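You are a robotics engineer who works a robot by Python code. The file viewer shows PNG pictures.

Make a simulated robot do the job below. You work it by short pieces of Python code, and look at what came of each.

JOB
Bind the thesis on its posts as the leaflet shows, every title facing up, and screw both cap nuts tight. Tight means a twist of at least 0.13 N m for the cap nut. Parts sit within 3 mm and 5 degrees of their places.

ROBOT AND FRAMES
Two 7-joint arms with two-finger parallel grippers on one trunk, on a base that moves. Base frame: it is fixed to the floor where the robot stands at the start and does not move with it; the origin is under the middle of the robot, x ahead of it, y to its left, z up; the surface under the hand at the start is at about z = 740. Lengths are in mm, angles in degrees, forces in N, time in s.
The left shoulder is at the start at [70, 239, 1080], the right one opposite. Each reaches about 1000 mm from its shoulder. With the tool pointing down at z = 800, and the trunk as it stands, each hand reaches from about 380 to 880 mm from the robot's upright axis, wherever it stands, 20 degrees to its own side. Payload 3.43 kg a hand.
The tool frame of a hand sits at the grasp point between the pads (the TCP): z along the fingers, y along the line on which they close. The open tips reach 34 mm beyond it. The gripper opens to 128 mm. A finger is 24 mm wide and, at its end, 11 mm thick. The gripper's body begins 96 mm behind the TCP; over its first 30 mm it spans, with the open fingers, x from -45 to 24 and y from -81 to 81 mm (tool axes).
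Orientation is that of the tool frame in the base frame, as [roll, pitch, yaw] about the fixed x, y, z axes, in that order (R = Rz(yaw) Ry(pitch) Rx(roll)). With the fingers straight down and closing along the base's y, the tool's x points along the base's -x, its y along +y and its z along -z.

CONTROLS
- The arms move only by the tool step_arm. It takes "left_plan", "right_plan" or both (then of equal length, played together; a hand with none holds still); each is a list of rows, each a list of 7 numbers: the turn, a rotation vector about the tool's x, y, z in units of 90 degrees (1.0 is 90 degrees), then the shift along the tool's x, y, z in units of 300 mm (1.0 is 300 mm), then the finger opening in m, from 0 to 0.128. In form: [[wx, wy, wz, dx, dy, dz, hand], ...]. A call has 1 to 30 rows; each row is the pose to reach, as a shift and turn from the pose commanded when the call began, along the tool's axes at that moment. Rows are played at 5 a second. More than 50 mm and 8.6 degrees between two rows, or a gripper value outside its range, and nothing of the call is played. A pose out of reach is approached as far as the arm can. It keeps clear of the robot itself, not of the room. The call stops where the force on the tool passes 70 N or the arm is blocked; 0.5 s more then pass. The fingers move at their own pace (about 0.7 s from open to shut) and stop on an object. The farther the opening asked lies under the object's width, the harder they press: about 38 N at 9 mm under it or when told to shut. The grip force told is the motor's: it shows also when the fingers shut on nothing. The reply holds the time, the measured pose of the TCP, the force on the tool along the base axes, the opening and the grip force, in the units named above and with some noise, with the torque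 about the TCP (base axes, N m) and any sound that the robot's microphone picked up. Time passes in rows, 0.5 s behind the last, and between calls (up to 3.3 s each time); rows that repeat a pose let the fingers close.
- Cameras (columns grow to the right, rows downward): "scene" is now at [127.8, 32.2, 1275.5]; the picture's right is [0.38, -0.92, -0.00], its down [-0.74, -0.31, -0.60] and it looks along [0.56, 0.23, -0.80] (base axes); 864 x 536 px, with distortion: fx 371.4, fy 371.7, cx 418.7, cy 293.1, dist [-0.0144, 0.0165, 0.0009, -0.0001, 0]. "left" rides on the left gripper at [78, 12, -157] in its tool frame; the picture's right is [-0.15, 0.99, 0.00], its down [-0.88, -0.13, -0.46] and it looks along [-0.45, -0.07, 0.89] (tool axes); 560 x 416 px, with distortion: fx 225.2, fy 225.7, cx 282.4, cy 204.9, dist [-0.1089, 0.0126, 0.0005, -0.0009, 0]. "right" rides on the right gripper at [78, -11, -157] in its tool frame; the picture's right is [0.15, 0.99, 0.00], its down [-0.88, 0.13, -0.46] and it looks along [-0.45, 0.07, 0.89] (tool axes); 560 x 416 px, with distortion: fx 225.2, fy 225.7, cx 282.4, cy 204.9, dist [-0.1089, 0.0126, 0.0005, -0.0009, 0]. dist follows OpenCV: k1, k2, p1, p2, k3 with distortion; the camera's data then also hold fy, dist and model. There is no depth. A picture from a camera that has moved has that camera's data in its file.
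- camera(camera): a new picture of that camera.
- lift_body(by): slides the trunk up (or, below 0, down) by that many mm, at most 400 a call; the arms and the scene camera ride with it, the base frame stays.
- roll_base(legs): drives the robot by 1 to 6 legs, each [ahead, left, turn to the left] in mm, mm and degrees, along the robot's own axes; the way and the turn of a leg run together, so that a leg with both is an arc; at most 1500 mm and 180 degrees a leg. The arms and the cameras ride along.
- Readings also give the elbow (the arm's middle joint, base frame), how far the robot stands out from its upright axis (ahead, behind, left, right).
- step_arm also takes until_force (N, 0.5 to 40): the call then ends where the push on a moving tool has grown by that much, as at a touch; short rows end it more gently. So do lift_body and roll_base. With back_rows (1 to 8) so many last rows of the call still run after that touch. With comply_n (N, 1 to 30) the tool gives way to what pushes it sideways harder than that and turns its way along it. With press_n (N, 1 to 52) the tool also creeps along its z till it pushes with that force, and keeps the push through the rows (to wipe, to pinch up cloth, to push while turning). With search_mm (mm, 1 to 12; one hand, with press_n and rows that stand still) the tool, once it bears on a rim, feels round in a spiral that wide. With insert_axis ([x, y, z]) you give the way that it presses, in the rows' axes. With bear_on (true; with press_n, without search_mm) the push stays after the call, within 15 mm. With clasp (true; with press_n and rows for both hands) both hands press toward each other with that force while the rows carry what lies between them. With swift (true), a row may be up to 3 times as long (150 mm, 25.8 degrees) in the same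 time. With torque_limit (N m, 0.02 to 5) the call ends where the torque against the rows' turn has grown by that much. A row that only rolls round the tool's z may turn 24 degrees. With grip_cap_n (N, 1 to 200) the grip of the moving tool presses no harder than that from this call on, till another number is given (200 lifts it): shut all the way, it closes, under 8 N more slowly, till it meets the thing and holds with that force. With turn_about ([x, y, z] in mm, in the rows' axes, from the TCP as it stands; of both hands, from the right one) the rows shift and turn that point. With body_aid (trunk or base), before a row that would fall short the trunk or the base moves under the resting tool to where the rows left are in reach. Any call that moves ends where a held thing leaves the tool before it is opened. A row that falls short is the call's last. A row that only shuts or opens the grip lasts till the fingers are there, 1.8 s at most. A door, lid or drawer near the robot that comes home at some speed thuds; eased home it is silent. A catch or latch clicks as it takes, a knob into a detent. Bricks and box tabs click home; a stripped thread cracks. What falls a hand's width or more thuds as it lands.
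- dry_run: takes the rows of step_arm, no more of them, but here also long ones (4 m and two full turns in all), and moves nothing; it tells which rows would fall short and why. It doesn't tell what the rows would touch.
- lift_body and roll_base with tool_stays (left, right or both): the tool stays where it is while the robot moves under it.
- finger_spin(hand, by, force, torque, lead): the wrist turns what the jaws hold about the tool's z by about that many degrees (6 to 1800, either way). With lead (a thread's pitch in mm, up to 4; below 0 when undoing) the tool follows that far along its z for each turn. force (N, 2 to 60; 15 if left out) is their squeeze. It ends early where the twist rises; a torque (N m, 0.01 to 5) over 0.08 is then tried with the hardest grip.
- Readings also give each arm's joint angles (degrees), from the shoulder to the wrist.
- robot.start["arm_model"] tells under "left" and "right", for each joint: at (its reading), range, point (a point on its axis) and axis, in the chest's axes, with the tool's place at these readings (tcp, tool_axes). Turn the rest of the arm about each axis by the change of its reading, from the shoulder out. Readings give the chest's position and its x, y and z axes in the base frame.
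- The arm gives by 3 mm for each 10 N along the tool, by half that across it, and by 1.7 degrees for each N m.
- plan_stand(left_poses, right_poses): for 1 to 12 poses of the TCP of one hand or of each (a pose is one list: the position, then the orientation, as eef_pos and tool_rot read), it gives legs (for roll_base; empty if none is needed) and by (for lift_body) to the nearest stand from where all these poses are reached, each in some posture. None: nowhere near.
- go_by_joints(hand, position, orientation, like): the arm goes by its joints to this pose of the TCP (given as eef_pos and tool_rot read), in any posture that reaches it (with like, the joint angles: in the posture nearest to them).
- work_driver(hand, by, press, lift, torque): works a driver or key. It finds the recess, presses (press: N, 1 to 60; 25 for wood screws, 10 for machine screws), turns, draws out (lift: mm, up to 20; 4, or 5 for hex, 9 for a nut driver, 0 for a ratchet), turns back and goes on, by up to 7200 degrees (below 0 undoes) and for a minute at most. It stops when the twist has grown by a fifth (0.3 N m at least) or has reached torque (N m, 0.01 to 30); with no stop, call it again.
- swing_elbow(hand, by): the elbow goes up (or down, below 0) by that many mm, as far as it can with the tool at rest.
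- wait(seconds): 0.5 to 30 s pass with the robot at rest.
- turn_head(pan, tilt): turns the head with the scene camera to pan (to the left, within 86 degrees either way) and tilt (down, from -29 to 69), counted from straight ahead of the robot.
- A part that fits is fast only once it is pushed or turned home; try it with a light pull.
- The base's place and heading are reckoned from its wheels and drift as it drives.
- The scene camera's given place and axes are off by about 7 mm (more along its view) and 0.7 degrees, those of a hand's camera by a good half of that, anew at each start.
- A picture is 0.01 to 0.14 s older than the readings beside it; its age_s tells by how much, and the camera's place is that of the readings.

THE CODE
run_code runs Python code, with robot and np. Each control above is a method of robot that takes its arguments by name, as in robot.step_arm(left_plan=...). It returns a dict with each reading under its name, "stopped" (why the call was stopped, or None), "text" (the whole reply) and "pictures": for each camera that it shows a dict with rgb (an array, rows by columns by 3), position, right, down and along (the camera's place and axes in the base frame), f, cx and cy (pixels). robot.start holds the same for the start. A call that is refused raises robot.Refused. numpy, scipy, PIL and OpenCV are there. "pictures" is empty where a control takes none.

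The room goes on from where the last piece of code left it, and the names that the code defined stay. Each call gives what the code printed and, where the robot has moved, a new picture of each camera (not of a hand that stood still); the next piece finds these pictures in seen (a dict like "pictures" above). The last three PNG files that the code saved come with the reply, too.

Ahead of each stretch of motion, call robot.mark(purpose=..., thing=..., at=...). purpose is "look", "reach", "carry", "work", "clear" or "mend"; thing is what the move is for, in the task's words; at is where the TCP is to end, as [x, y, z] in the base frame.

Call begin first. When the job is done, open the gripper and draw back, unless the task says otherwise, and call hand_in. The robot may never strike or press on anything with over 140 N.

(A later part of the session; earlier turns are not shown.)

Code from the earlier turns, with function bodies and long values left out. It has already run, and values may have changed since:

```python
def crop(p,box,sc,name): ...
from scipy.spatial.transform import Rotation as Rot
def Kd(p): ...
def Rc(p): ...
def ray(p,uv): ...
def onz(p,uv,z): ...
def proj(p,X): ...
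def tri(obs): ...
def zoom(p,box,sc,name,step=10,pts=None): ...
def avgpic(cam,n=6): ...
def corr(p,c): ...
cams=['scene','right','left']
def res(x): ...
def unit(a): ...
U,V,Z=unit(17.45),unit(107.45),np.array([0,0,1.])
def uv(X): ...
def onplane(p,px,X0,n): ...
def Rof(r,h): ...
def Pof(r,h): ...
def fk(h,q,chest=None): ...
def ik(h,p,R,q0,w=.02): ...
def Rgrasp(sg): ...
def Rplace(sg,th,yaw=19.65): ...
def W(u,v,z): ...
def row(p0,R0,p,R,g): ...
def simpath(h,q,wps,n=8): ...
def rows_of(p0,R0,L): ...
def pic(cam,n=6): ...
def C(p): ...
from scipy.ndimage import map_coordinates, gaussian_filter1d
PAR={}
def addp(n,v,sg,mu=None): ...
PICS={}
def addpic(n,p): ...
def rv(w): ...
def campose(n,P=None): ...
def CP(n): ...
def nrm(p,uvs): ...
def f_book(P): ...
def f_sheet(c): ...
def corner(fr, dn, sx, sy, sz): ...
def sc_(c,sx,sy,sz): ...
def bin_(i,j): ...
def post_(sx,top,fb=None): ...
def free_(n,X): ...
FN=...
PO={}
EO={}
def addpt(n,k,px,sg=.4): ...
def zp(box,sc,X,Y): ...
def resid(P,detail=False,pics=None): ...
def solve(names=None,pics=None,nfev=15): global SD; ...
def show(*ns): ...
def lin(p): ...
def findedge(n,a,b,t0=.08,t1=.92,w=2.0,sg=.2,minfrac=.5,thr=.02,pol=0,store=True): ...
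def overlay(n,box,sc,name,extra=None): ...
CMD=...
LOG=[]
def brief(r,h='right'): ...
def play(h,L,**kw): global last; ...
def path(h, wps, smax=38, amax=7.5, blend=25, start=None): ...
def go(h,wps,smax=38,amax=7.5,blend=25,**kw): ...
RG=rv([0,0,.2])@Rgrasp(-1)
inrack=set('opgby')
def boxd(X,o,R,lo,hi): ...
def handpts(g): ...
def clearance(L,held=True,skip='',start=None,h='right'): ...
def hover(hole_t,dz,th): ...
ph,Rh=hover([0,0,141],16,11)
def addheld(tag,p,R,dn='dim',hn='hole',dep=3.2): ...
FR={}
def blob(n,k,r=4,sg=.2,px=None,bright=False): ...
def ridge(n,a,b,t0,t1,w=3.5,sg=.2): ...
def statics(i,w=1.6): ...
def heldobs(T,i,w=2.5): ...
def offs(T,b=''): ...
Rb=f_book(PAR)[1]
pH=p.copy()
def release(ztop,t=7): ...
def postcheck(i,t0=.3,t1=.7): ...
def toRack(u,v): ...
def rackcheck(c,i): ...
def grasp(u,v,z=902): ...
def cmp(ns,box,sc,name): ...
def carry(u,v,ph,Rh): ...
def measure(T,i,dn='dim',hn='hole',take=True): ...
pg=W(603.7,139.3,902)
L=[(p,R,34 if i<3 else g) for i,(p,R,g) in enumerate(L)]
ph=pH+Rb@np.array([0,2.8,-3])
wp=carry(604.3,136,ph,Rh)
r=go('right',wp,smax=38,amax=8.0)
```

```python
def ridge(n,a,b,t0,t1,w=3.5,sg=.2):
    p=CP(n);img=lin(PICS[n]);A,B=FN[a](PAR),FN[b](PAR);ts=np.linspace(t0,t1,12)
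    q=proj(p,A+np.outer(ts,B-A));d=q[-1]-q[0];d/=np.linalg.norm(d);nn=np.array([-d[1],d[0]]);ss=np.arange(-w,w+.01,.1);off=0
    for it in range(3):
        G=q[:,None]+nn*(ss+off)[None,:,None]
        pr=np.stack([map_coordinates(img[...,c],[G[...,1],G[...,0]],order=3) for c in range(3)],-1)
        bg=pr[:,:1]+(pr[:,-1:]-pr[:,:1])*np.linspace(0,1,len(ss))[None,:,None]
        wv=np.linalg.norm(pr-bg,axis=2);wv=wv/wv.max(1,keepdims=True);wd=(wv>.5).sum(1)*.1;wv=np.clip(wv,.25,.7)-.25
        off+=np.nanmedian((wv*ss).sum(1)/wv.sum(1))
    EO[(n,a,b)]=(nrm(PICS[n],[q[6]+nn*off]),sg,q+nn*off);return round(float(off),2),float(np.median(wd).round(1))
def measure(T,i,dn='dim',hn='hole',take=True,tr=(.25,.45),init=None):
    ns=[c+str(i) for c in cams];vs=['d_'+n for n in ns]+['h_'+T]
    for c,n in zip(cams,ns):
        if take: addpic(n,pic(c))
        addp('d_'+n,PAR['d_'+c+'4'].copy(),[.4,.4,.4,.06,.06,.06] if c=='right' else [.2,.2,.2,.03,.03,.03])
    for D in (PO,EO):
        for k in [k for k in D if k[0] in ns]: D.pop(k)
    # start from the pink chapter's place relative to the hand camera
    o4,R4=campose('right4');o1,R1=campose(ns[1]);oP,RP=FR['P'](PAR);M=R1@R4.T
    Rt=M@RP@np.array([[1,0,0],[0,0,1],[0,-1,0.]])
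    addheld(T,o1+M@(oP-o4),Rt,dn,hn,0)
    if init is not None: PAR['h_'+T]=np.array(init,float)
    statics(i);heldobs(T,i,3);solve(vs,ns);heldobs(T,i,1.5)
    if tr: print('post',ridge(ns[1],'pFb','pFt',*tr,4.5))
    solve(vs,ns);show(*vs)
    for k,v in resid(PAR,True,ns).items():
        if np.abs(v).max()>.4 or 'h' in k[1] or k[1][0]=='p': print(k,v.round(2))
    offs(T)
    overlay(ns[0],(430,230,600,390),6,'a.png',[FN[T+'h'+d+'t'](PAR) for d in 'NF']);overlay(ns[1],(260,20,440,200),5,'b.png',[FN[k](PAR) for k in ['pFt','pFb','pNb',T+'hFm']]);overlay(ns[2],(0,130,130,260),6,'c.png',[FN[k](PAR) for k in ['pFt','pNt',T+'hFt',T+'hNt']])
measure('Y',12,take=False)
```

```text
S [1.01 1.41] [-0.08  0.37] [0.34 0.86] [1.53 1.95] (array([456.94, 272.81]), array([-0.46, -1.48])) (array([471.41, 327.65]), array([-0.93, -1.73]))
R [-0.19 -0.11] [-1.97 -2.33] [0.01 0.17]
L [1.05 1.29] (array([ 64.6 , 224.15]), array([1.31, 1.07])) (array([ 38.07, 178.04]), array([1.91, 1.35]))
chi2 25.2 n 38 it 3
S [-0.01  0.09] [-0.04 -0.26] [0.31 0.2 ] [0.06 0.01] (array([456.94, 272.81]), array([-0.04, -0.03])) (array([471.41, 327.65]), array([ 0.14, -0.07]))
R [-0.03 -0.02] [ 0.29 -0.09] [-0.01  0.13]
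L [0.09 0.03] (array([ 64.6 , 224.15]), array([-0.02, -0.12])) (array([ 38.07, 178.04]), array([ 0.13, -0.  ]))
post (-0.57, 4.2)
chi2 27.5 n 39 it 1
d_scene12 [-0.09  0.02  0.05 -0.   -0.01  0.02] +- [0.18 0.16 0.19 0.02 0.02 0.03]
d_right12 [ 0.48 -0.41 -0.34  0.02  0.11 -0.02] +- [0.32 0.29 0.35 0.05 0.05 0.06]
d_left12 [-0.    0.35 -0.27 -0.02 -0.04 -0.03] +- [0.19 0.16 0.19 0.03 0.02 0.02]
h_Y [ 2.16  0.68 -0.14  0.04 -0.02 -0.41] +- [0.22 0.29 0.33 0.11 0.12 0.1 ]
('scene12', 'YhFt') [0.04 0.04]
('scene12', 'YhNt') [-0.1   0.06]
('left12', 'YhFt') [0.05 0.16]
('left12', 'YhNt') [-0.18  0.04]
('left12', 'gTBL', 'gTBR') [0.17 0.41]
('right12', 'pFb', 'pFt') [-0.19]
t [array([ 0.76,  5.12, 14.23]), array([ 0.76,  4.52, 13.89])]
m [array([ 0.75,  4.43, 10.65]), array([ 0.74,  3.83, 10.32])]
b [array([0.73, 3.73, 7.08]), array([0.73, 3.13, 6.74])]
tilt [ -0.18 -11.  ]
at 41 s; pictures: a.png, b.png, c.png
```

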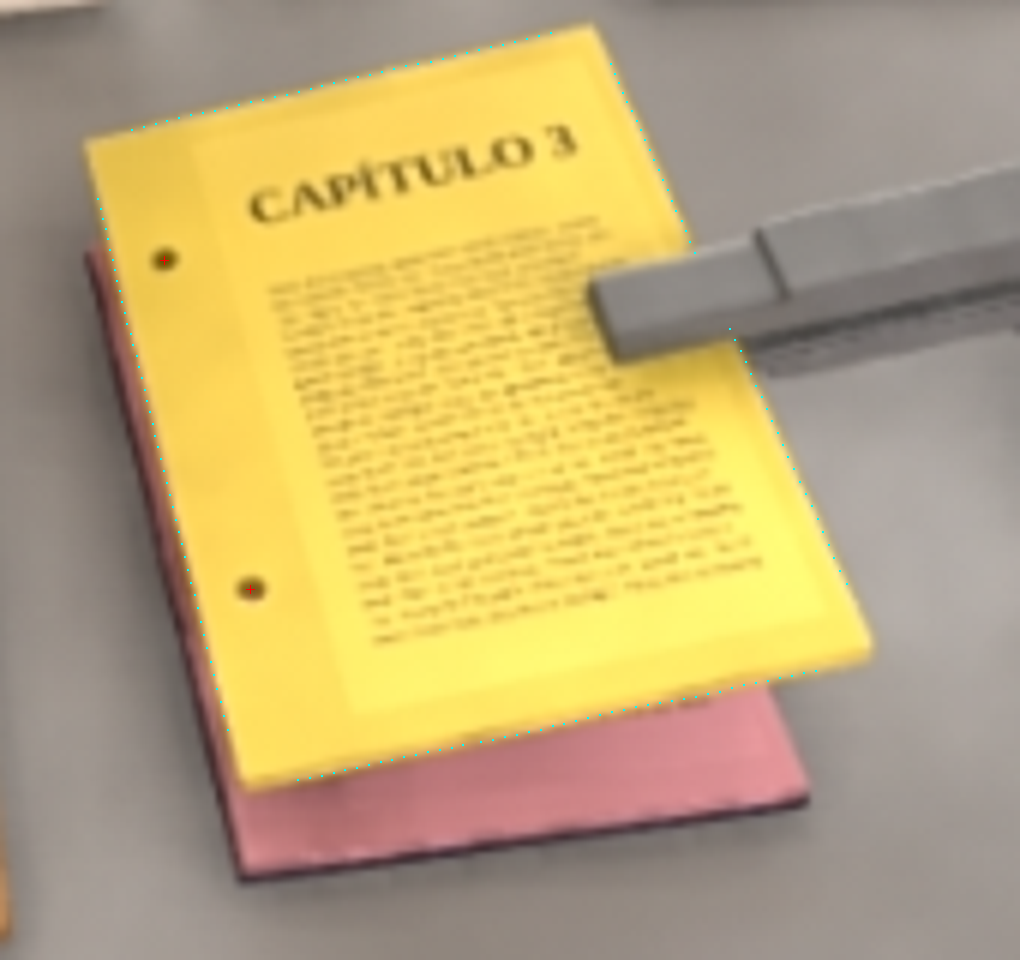

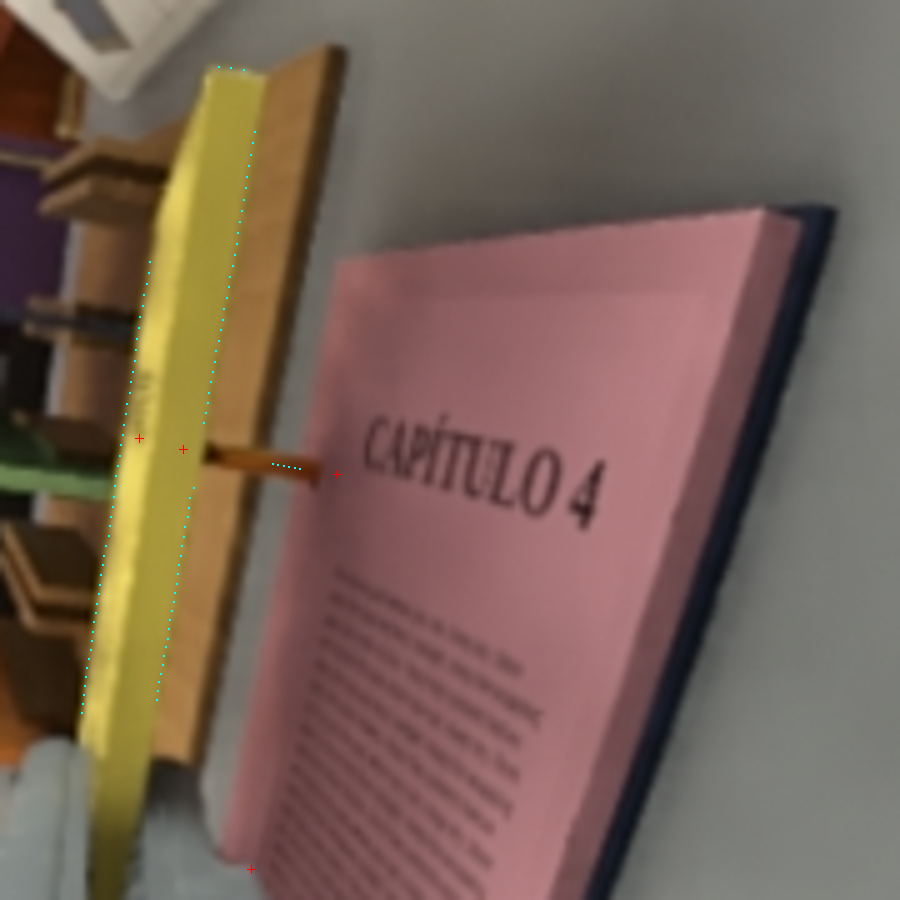

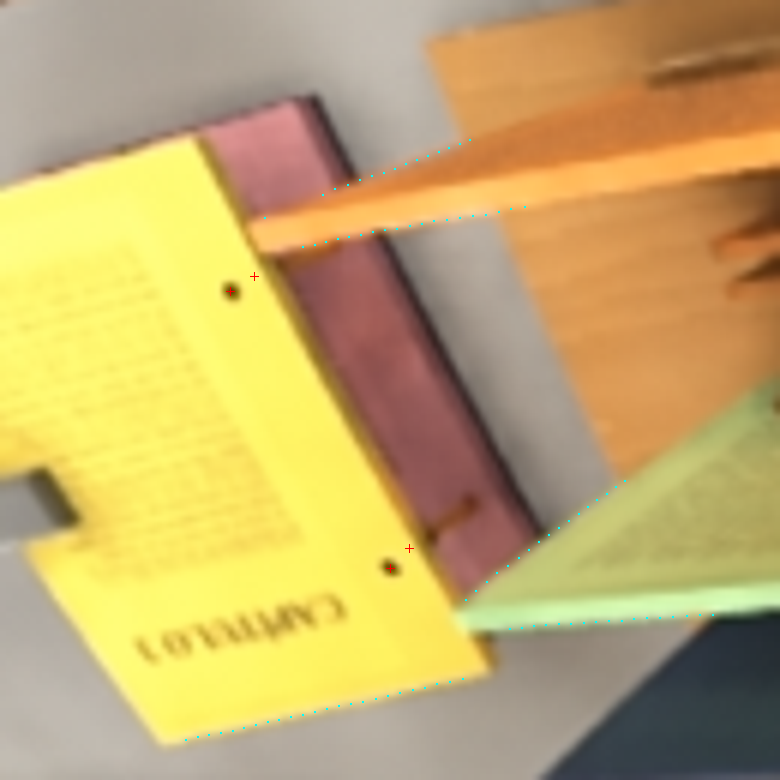

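```python
def thread(T,depth=13.2,extra=(0,0),b='',uf=2.5):
    p,R,_=CMD['right'];hb=[FN[T+'h'+d+'b'](PAR) for d in 'NF'];hm=np.mean([FN[T+'h'+d+'m'](PAR) for d in 'NF'],0);pt=[FN[b+'p'+d+'t'](PAR) for d in 'NF']
    c=np.mean(hb,0);t=np.mean(pt,0)+Rb@np.array([*extra,0]);ang=lambda q:np.degrees(np.arctan2(*(q[1]-q[0])[[1,0]]))
    M=rv([0,0,ang(pt)-ang(hb)]);R1=M@R;p1=t+M@(p-c);h=c[2]-t[2];sh=(c-hm)*np.array([1,1,0])
    L=[(p1+Z*max(h-2,3.5),R1,0),(p1+Z*3,R1,0)]+[(p1-Z*d+sh*np.clip(d/7,0,1),R1,0) for d in [-1.2,.6,2.5,4.7,7.3,10.2,13.2,16.2] if d<depth-.5]+[(p1-Z*depth+sh,R1,0)]
    global pT,RT;pT,RT=p1,R1
    return play('right',L,until_force=uf)
def look(i,box=(430,230,700,390)):
    for c in cams: addpic(c+str(i),pic(c))
    zoom(PICS['scene%s'%i],box,5,'a.png',20);zoom(PICS['right%s'%i],(200,20,400,220),4.5,'b.png',20);zoom(PICS['left%s'%i],(0,130,130,260),6,'c.png',20)
r=thread('Y');look(13)
```

```text
t 43.2 uvz [ 479.4 -255.8  800.1] err [ 0.2  2.4 -3.1] [ 0.39  0.22 -0.12] F [-0.   1.3 -1.9] M [-0.11  0.01  0.03] open 6.1 38.0 stop None
   > right joints allow a turn about the tool's z of: [220.0, -160.0]
at 43 s; pictures: scene, right, a.png, b.png, c.png
```

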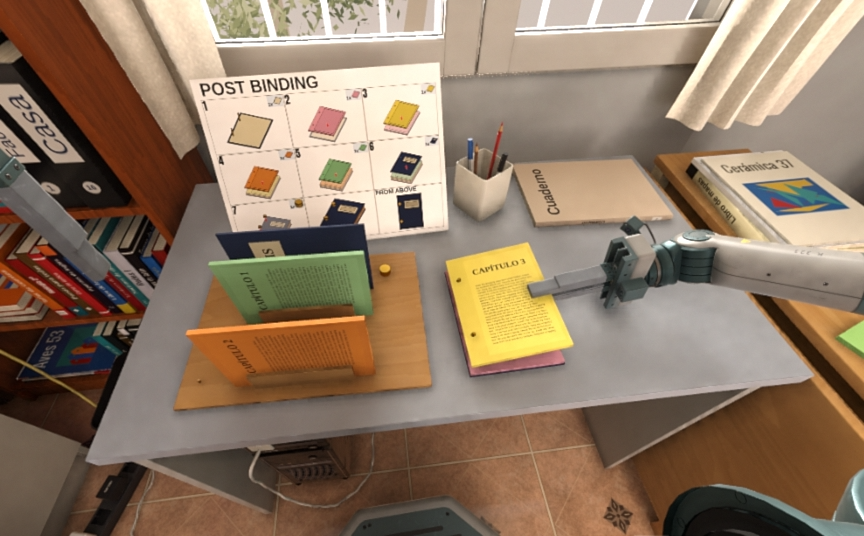

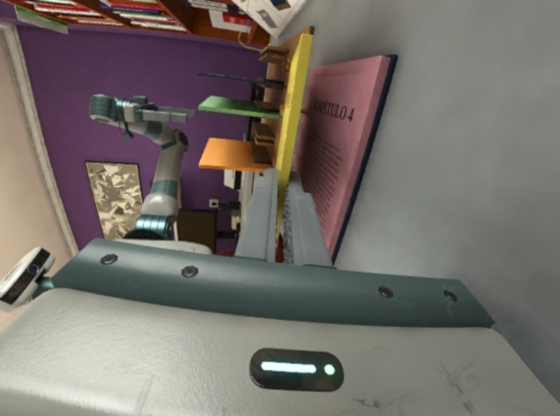

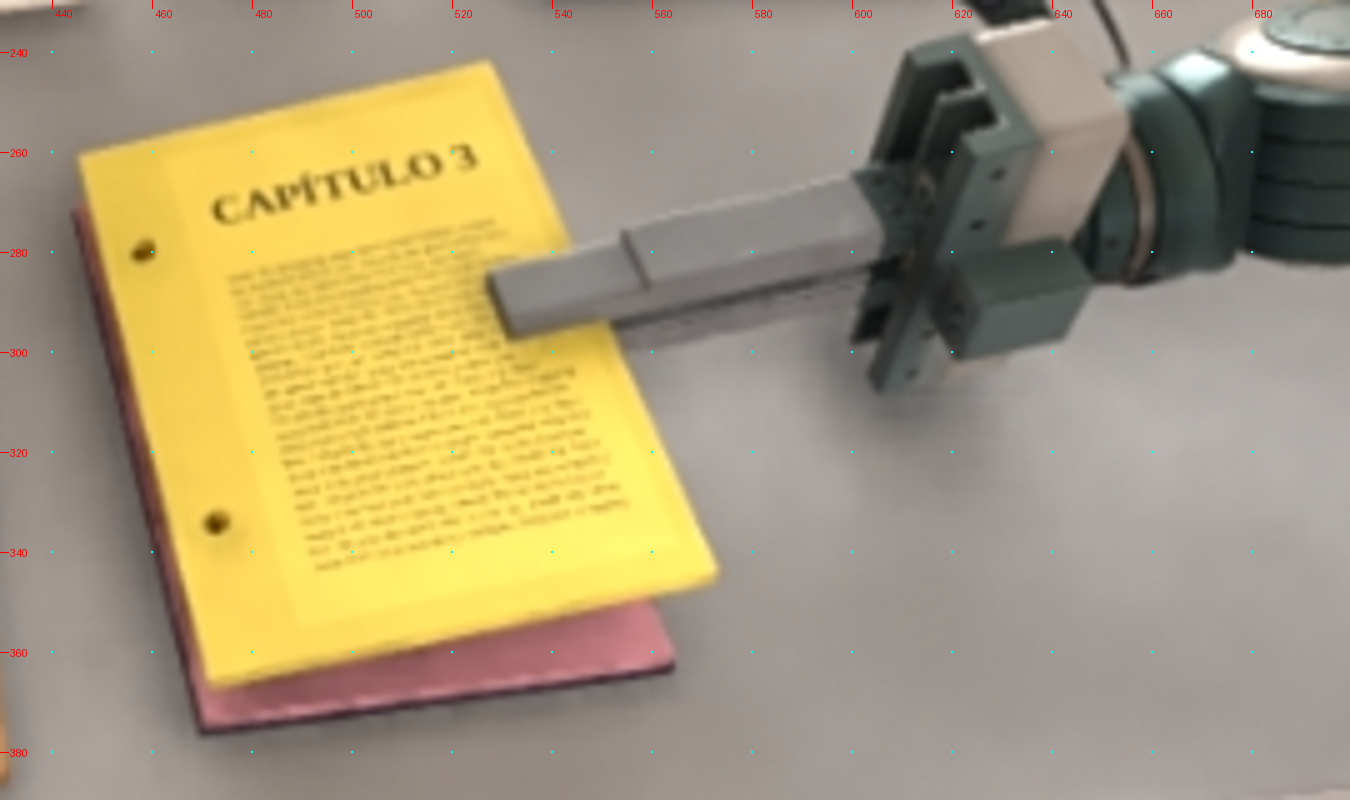

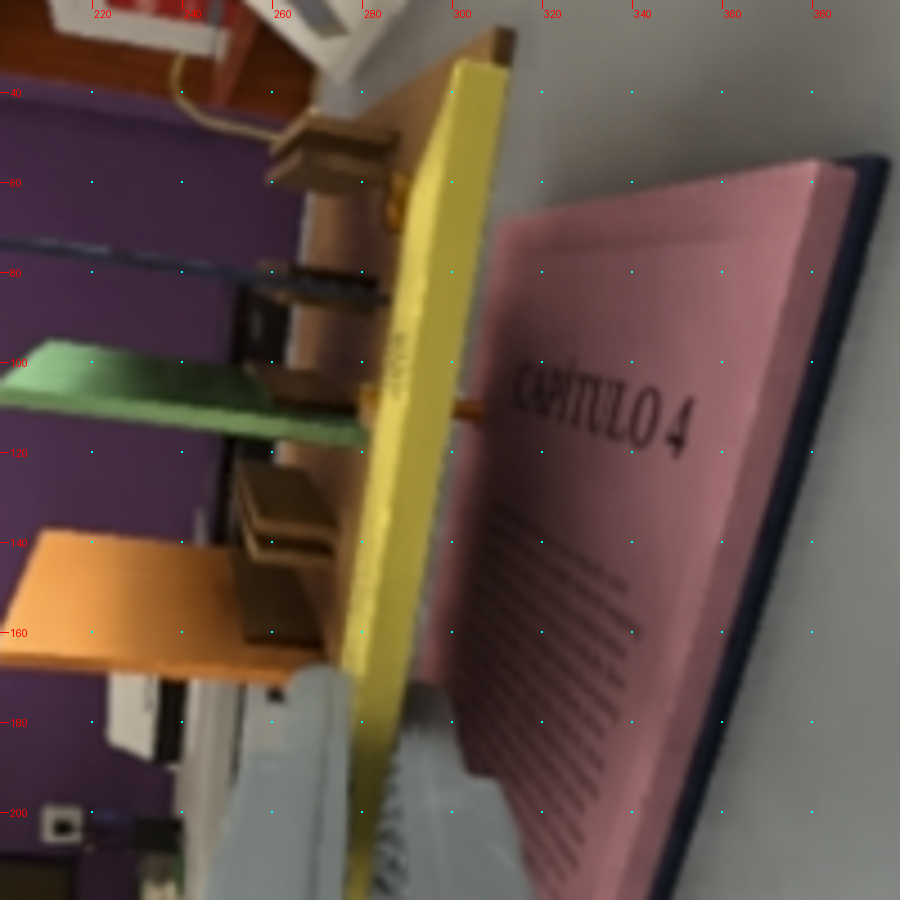

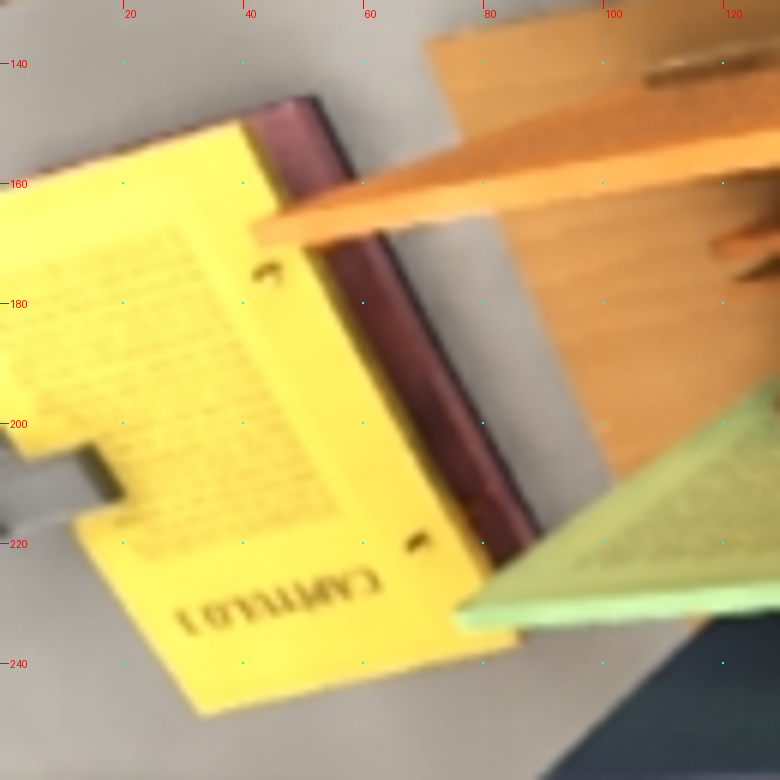

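```python
CMD['right'][0]=CMD['right'][0]+W(0,2.6,-2.2);CMD['right'][1]=rv(.4*U+.08*V)@CMD['right'][1]
L=release(752.0)
robot.mark(purpose='clear',thing='yellow chapter',at=L[-1][0].tolist())
r=play('right',L);look(14)
statics(14);solve(['d_scene14','d_left14'],['scene14','left14']);postcheck(14,.48,.78)
```

```text
t 46.5 uvz [ 480.8 -302.4  822.6] err [-0.7 -1.4  0.8] [-0.19 -0.17 -0.22] F [0.8 0.4 0.5] M [-0.    0.03 -0.01] open 47.2 0.1 stop None
   > right joints allow a turn about the tool's z of: [170.0, -180.0]
chi2 15.7 n 14 it 2
scene14 [0.1, 0.36]
right14 [-0.49]
left14 [0.15, 0.18]
at 47 s; pictures: scene, right, a.png, b.png, c.png
```

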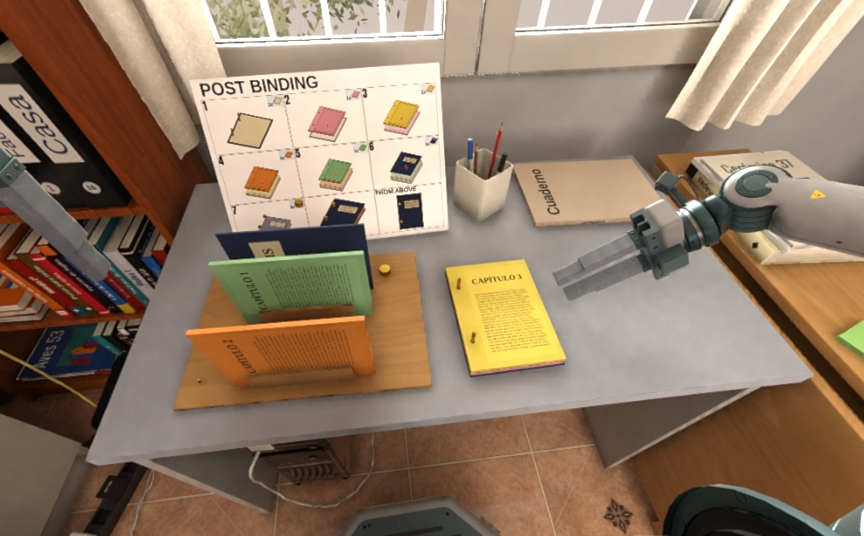

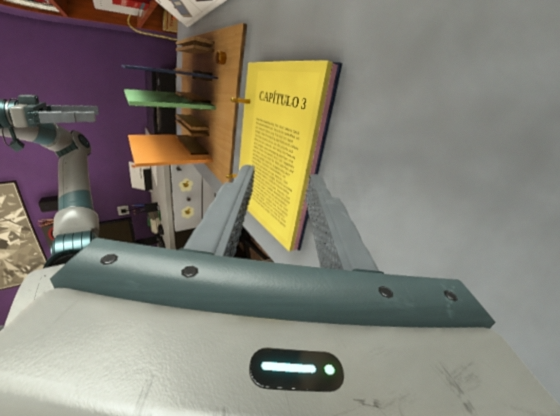

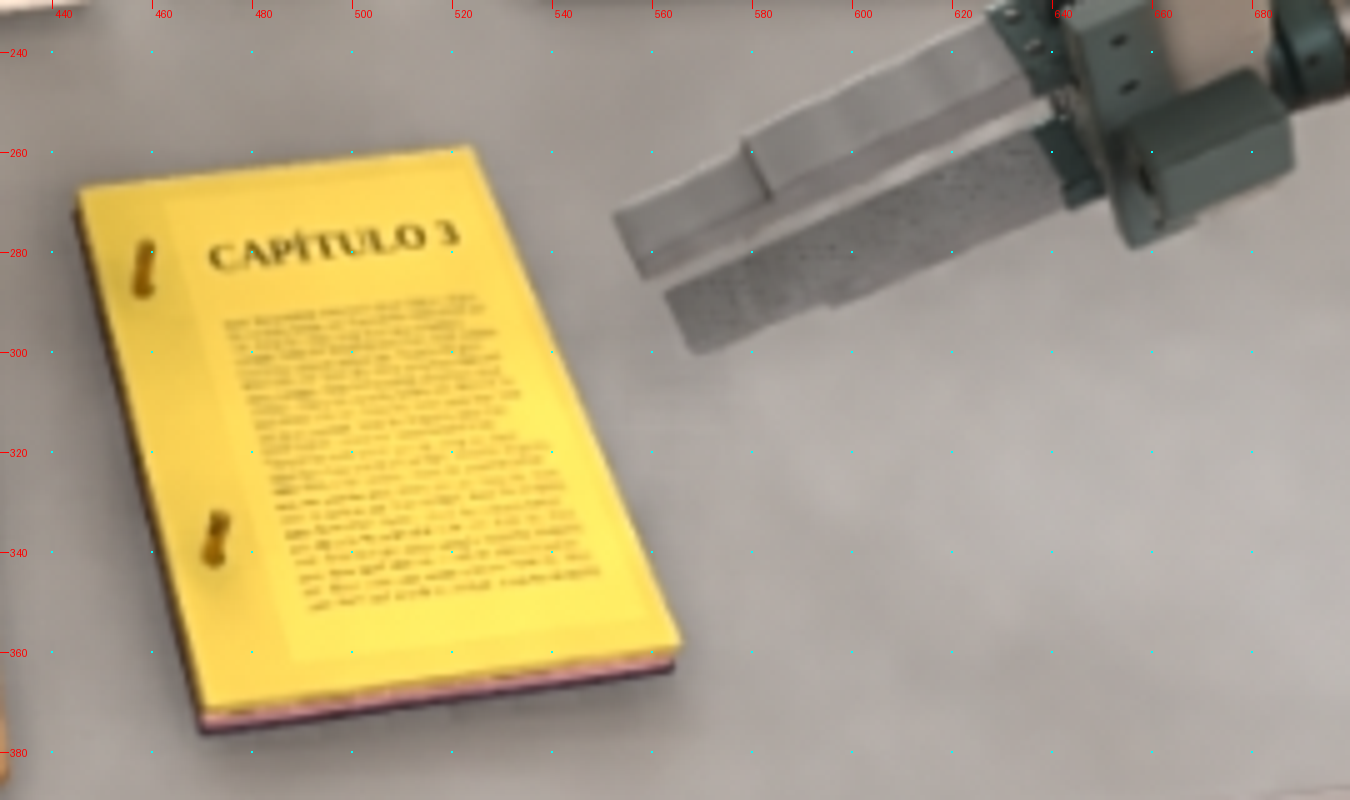

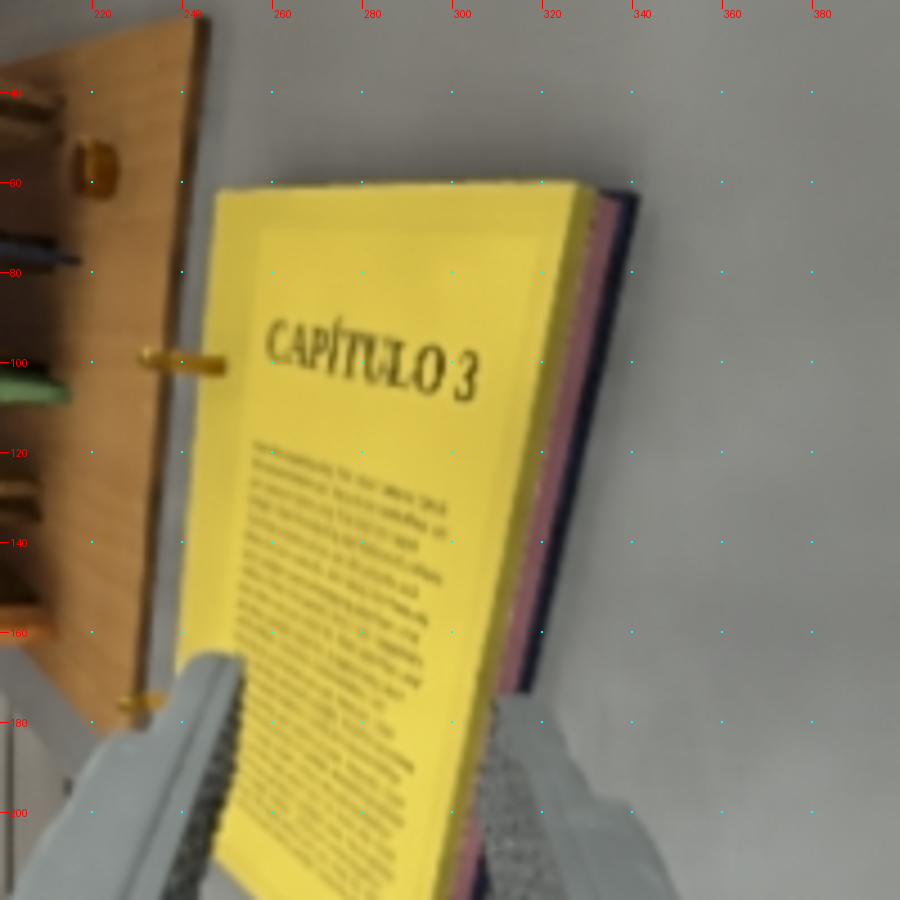

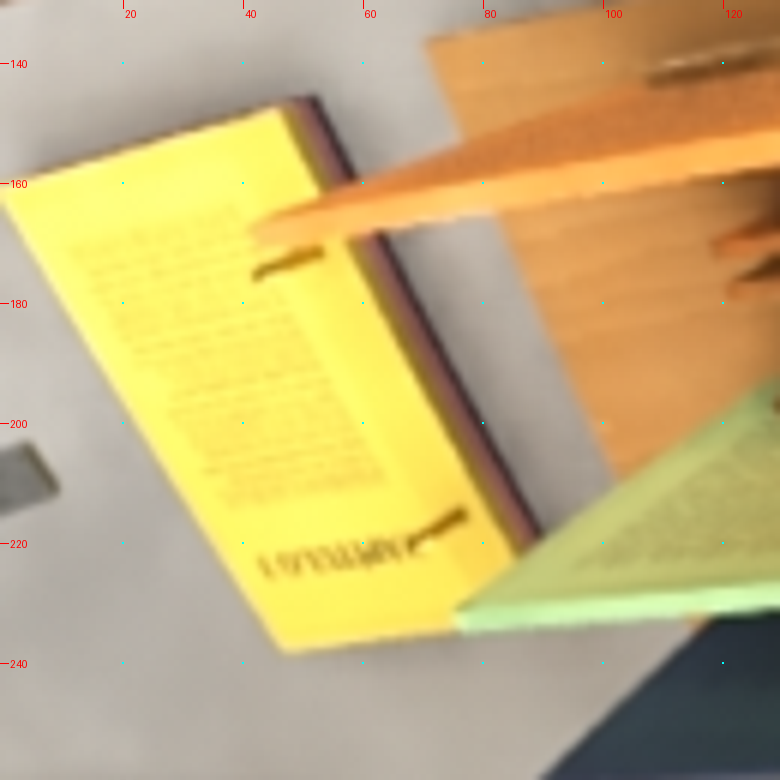

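```python
wp=toRack(385.2,140.2);clearance(path('right',wp,smax=44,amax=8.2),held=False)
robot.mark(purpose='reach',thing='orange chapter',at=W(385.2,140.2,902).tolist())
r=go('right',wp,smax=44,amax=8.2);print(r['right_joint angles'])
rackcheck('o',15)
# tool pose from the hand camera, tied to the pink grasp
def tcp_cam(n):
    p3=PICS['right3'];q=PICS[n];M=q['R']@p3['R'].T
    return q['position']+M@(W(439.7,140.3,902)-p3['position']),M@RG
p,R=tcp_cam('right15');print(uv(p),uv(p-CMD['right'][0]),(np.degrees(Rot.from_matrix(R@RG.T).as_rotvec())@np.array([U,V,Z]).T).round(2))
# fixed lines of the rack board and the outer edges of the back cover, as seen with the pink chapter
SL={'scene':[],'left':[],'right':[]};BL={'scene':[],'left':[],'right':[]}
def fixline(D,cam,name,pa,pb,z,ref=4,w=2.5):
    n=cam+str(ref);a,b=cam+name+'a',cam+name+'b'
    for it in range(2):
        A,B=onz(CP(n),pa,z),onz(CP(n),pb,z);FN[a]=(lambda A:lambda P:A)(A);FN[b]=(lambda B:lambda P:B)(B)
        o=findedge(n,a,b,0,1,w=w);v=EO.pop((n,a,b))[0];O,R=campose(n);X=[O+R@x*(z-O[2])/(R@x)[2] for x in v]
        d=(X[1]-X[0])/np.linalg.norm(X[1]-X[0]);pa,pb=proj(CP(n),[X[0]+d*((A-X[0])@d),X[0]+d*((B-X[0])@d)]);w=1.5
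    print(cam,name,o);D[cam].append((a,b))
fixline(SL,'scene','R',(415.5,260),(430.3,380),747);fixline(SL,'scene','N',(300,399),(425,387.3),742);fixline(SL,'scene','F',(378,254.3),(410,251.8),747);fixline(SL,'scene','D',(440,423),(640,400.3),741,w=4)
fixline(SL,'left','R',(71,138),(76.3,151),747);fixline(SL,'left','N',(74,135.7),(140,122),747);fixline(SL,'left','L',(251.5,112),(268.5,230),744)
fixline(SL,'right','R',(328.5,36),(301,168),742);fixline(SL,'right','F',(313.5,35),(323,30.8),747)
fixline(BL,'scene','oN',(474,376.3),(560,364.6),741.5);fixline(BL,'scene','oL',(445.5,278),(467.8,371),741.5)
fixline(BL,'left','oL1',(53.3,147),(58.6,158),741.5);fixline(BL,'left','oL2',(66,172),(89,216),741.5)
fixline(BL,'right','oR',(424.5,72),(362,248),741.5);fixline(BL,'right','oF',(412,64.6),(422,64),744.9)
```

```text
18 {'table': (37.0, 0), 'posts': (119.8, 3), 'cup': (140.2, 3), 'leaf': (252.5, 0), 'b': (134.0, 17), 'o': (17.2, 17), 'g': (78.6, 17)}
t 51.3 uvz [383.8 138.6 942.5] err [-1.4 -1.6 -2.5] [-0.1   0.2  -0.25] F [ 0.9 -0.3 -0.2] M [-0.01  0.    0.01] open 35.2 0.1 stop None
   > right joints allow a turn about the tool's z of: [180.0, -200.0]
[108.0, -0.1, -90.2, 111.8, -73.3, 83.3, 23.8]
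[0.66 0.73] [0.88 0.63] [0.9 0.9]
[384.5 139.4 942.9] [-0.7 -0.8 -2.1] [-0.35  0.04 -0.23]
scene R [0.04 0.05]
Traceback (most recent call last):
  File "code32", line 20, in <module>
    fixline(SL,'scene','R',(415.5,260),(430.3,380),747);fixline(SL,'scene','N',(300,399),(425,387.3),742);fixline(SL,'scene','F',(378,254.3),(410,251.8),747);fixline(SL,'scene','D',(440,423),(640,400.3),741,w=4)
                                                        ~~~~~~~^^^^^^^^^^^^^^^^^^^^^^^^^^^^^^^^^^^^^^^^^^
  File "code32", line 17, in fixline
    o=findedge(n,a,b,0,1,w=w);v=EO.pop((n,a,b))[0];O,R=campose(n);X=[O+R@x*(z-O[2])/(R@x)[2] for x in v]
                                ~~~~~~^^^^^^^^^
KeyError: ('scene4', 'sceneNa', 'sceneNb')
at 51 s; pictures: scene, right, a.png
```

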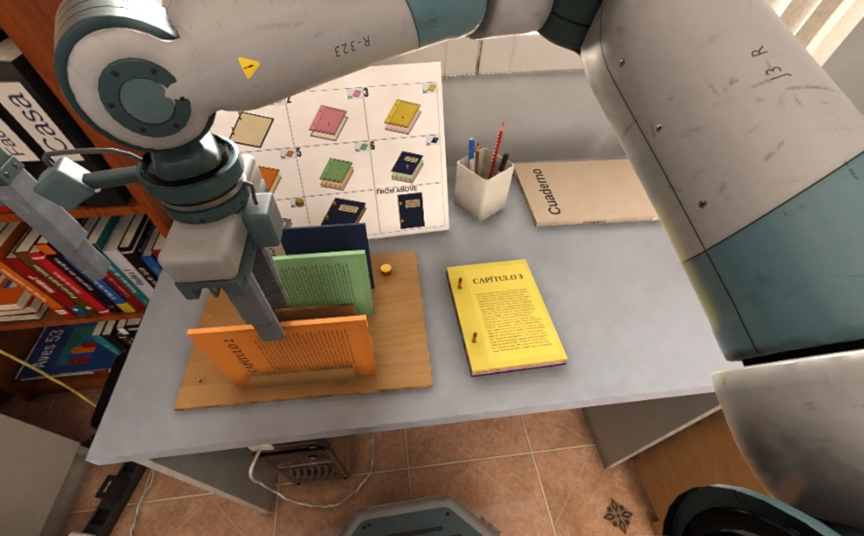

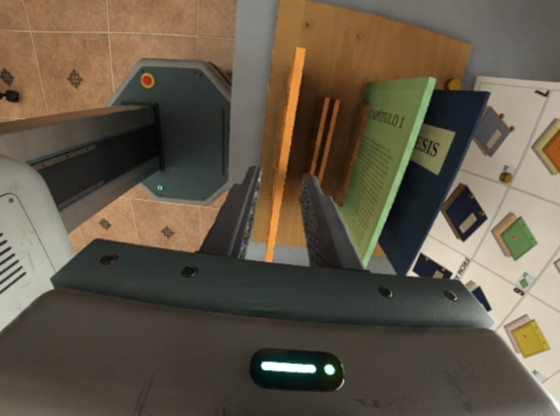

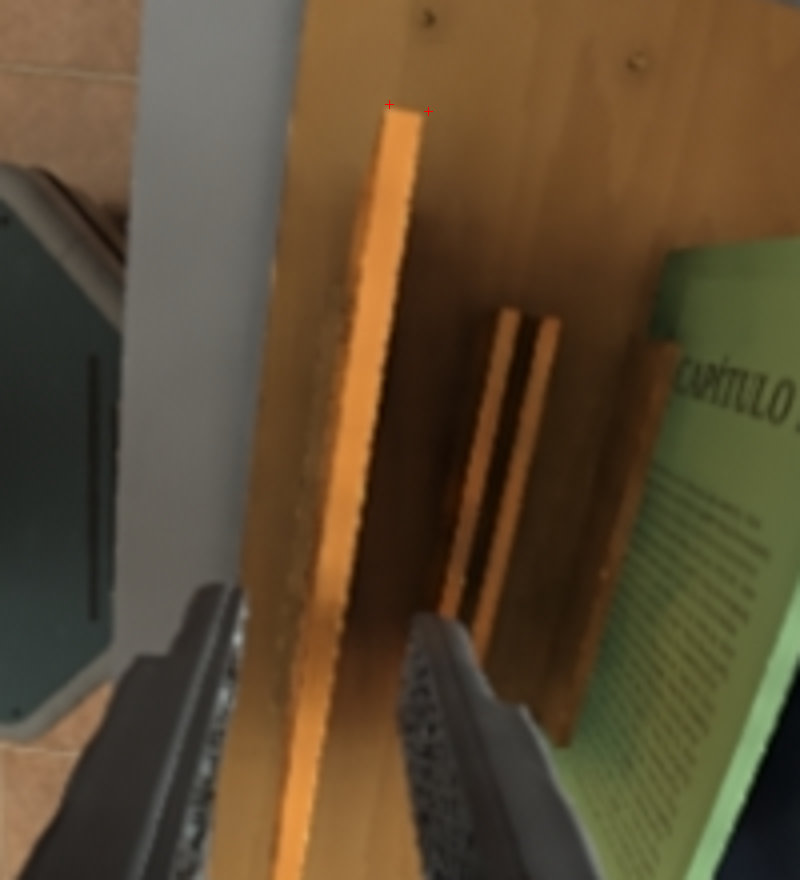

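```python
CMD['right'][1]=rv(-.3*U-.2*Z)@CMD['right'][1]
r=grasp(385.2,140.2,903.5);addpic('right16',pic('right'))
def liftcarry(ph,Rh,name,c):
    p=CMD['right'][0];u,v=p@U,p@V
    L=[(p+Z*d,RG,0) for d in (5,14,27)]
    L+=path('right',carry(u,v,ph,Rh),smax=42,amax=8.2,start=L[-1])
    clearance(L,skip=c)
    d=robot.dry_run(right_plan=rows_of(*CMD['right'][:2],L))['text'];print(d)
    if 'every row' not in d: return None
    robot.mark(purpose='carry',thing=name,at=ph.tolist())
    r=play('right',L)
    if not r['stopped']: inrack.discard(c)
    return r
ph=pH+Rb@np.array([1,2.4,-4])
if 5<r['right_opening']<8: r=liftcarry(ph,Rh,'orange chapter','o')
SL={'scene':[],'left':[],'right':[]};BL={'scene':[],'left':[],'right':[]}
for a in [(SL,'scene','R',(415.5,260),(430.3,380),747),(SL,'scene','N',(180,409.7),(425,386.3),742),(SL,'scene','F',(378,254.3),(410,251.8),747),(SL,'scene','D',(440,423),(640,400.3),741,4,4),
 (SL,'left','R',(71,138),(76.3,151),747),(SL,'left','N',(74,135.7),(140,122),747),(SL,'left','L',(251.5,112),(268.5,230),744),
 (SL,'right','R',(328.5,36),(301,168),742),(SL,'right','F',(313.5,35),(323,30.8),747),
 (BL,'scene','oN',(474,376.3),(560,364.6),741.5),(BL,'scene','oL',(445.5,278),(467.8,371),741.5),
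 (BL,'left','oL1',(53.3,147),(58.6,158),741.5),(BL,'left','oL2',(66,172),(89,216),741.5),
 (BL,'right','oR',(424.5,72),(362,248),741.5),(BL,'right','oF',(412,64.6),(422,64),744.9)]:
    try: fixline(*a)
    except KeyError: print('none',a[1:3])
for cam,box,sc,nm in (('scene',(170,230,660,430),3,'a.png'),('left',(0,95,285,275),4,'b.png'),('right',(260,20,440,260),4,'c.png')):
    overlay(cam+'4',box,sc,nm,[FN[a](PAR)*(1-t)+FN[b](PAR)*t for a,b in SL[cam]+BL[cam] for t in (0,.5,1)])
```

```text
t 53.6 uvz [385.8 139.1 900.9] err [ 0.6 -1.1 -2.6] [0.1  0.2  0.25] F [-1.  -0.7 -0.1] M [ 0.06  0.13 -0.08] open 6.2 37.9 stop None
   > right joints allow a turn about the tool's z of: [170.0, -190.0]
26 {'table': (10.1, 0), 'posts': (9.1, 25), 'cup': (113.2, 24), 'leaf': (124.6, 25), 'b': (82.0, 19), 'g': (55.0, 16)}
every row is in reach
t 60.2 uvz [ 480.2 -253.7  819. ] err [ 0.2  0.8 -3.3] [0.1 0.1 0.2] F [ 0.7  0.4 -2.3] M [-0.1  -0.02  0.  ] open 6.2 37.7 stop None
   > right joints allow a turn about the tool's z of: [210.0, -160.0]
scene R [0.04 0.05]
scene N [0.04 0.04]
scene F [0.01 0.  ]
scene D [0. 0.]
left R [ 0.03 -0.01]
left N [ 0.01 -0.01]
left L [ 0.01 -0.01]
right R [ 0. -0.]
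right F [-0.05  0.01]
scene oN [-0.01 -0.01]
scene oL [-0.01  0.02]
none ('left', 'oL1')
left oL2 [-0.01 -0.03]
right oR [0.01 0.01]
right oF [-0.01 -0.01]
at 60 s; pictures: scene, right, a.png, b.png, c.png
```

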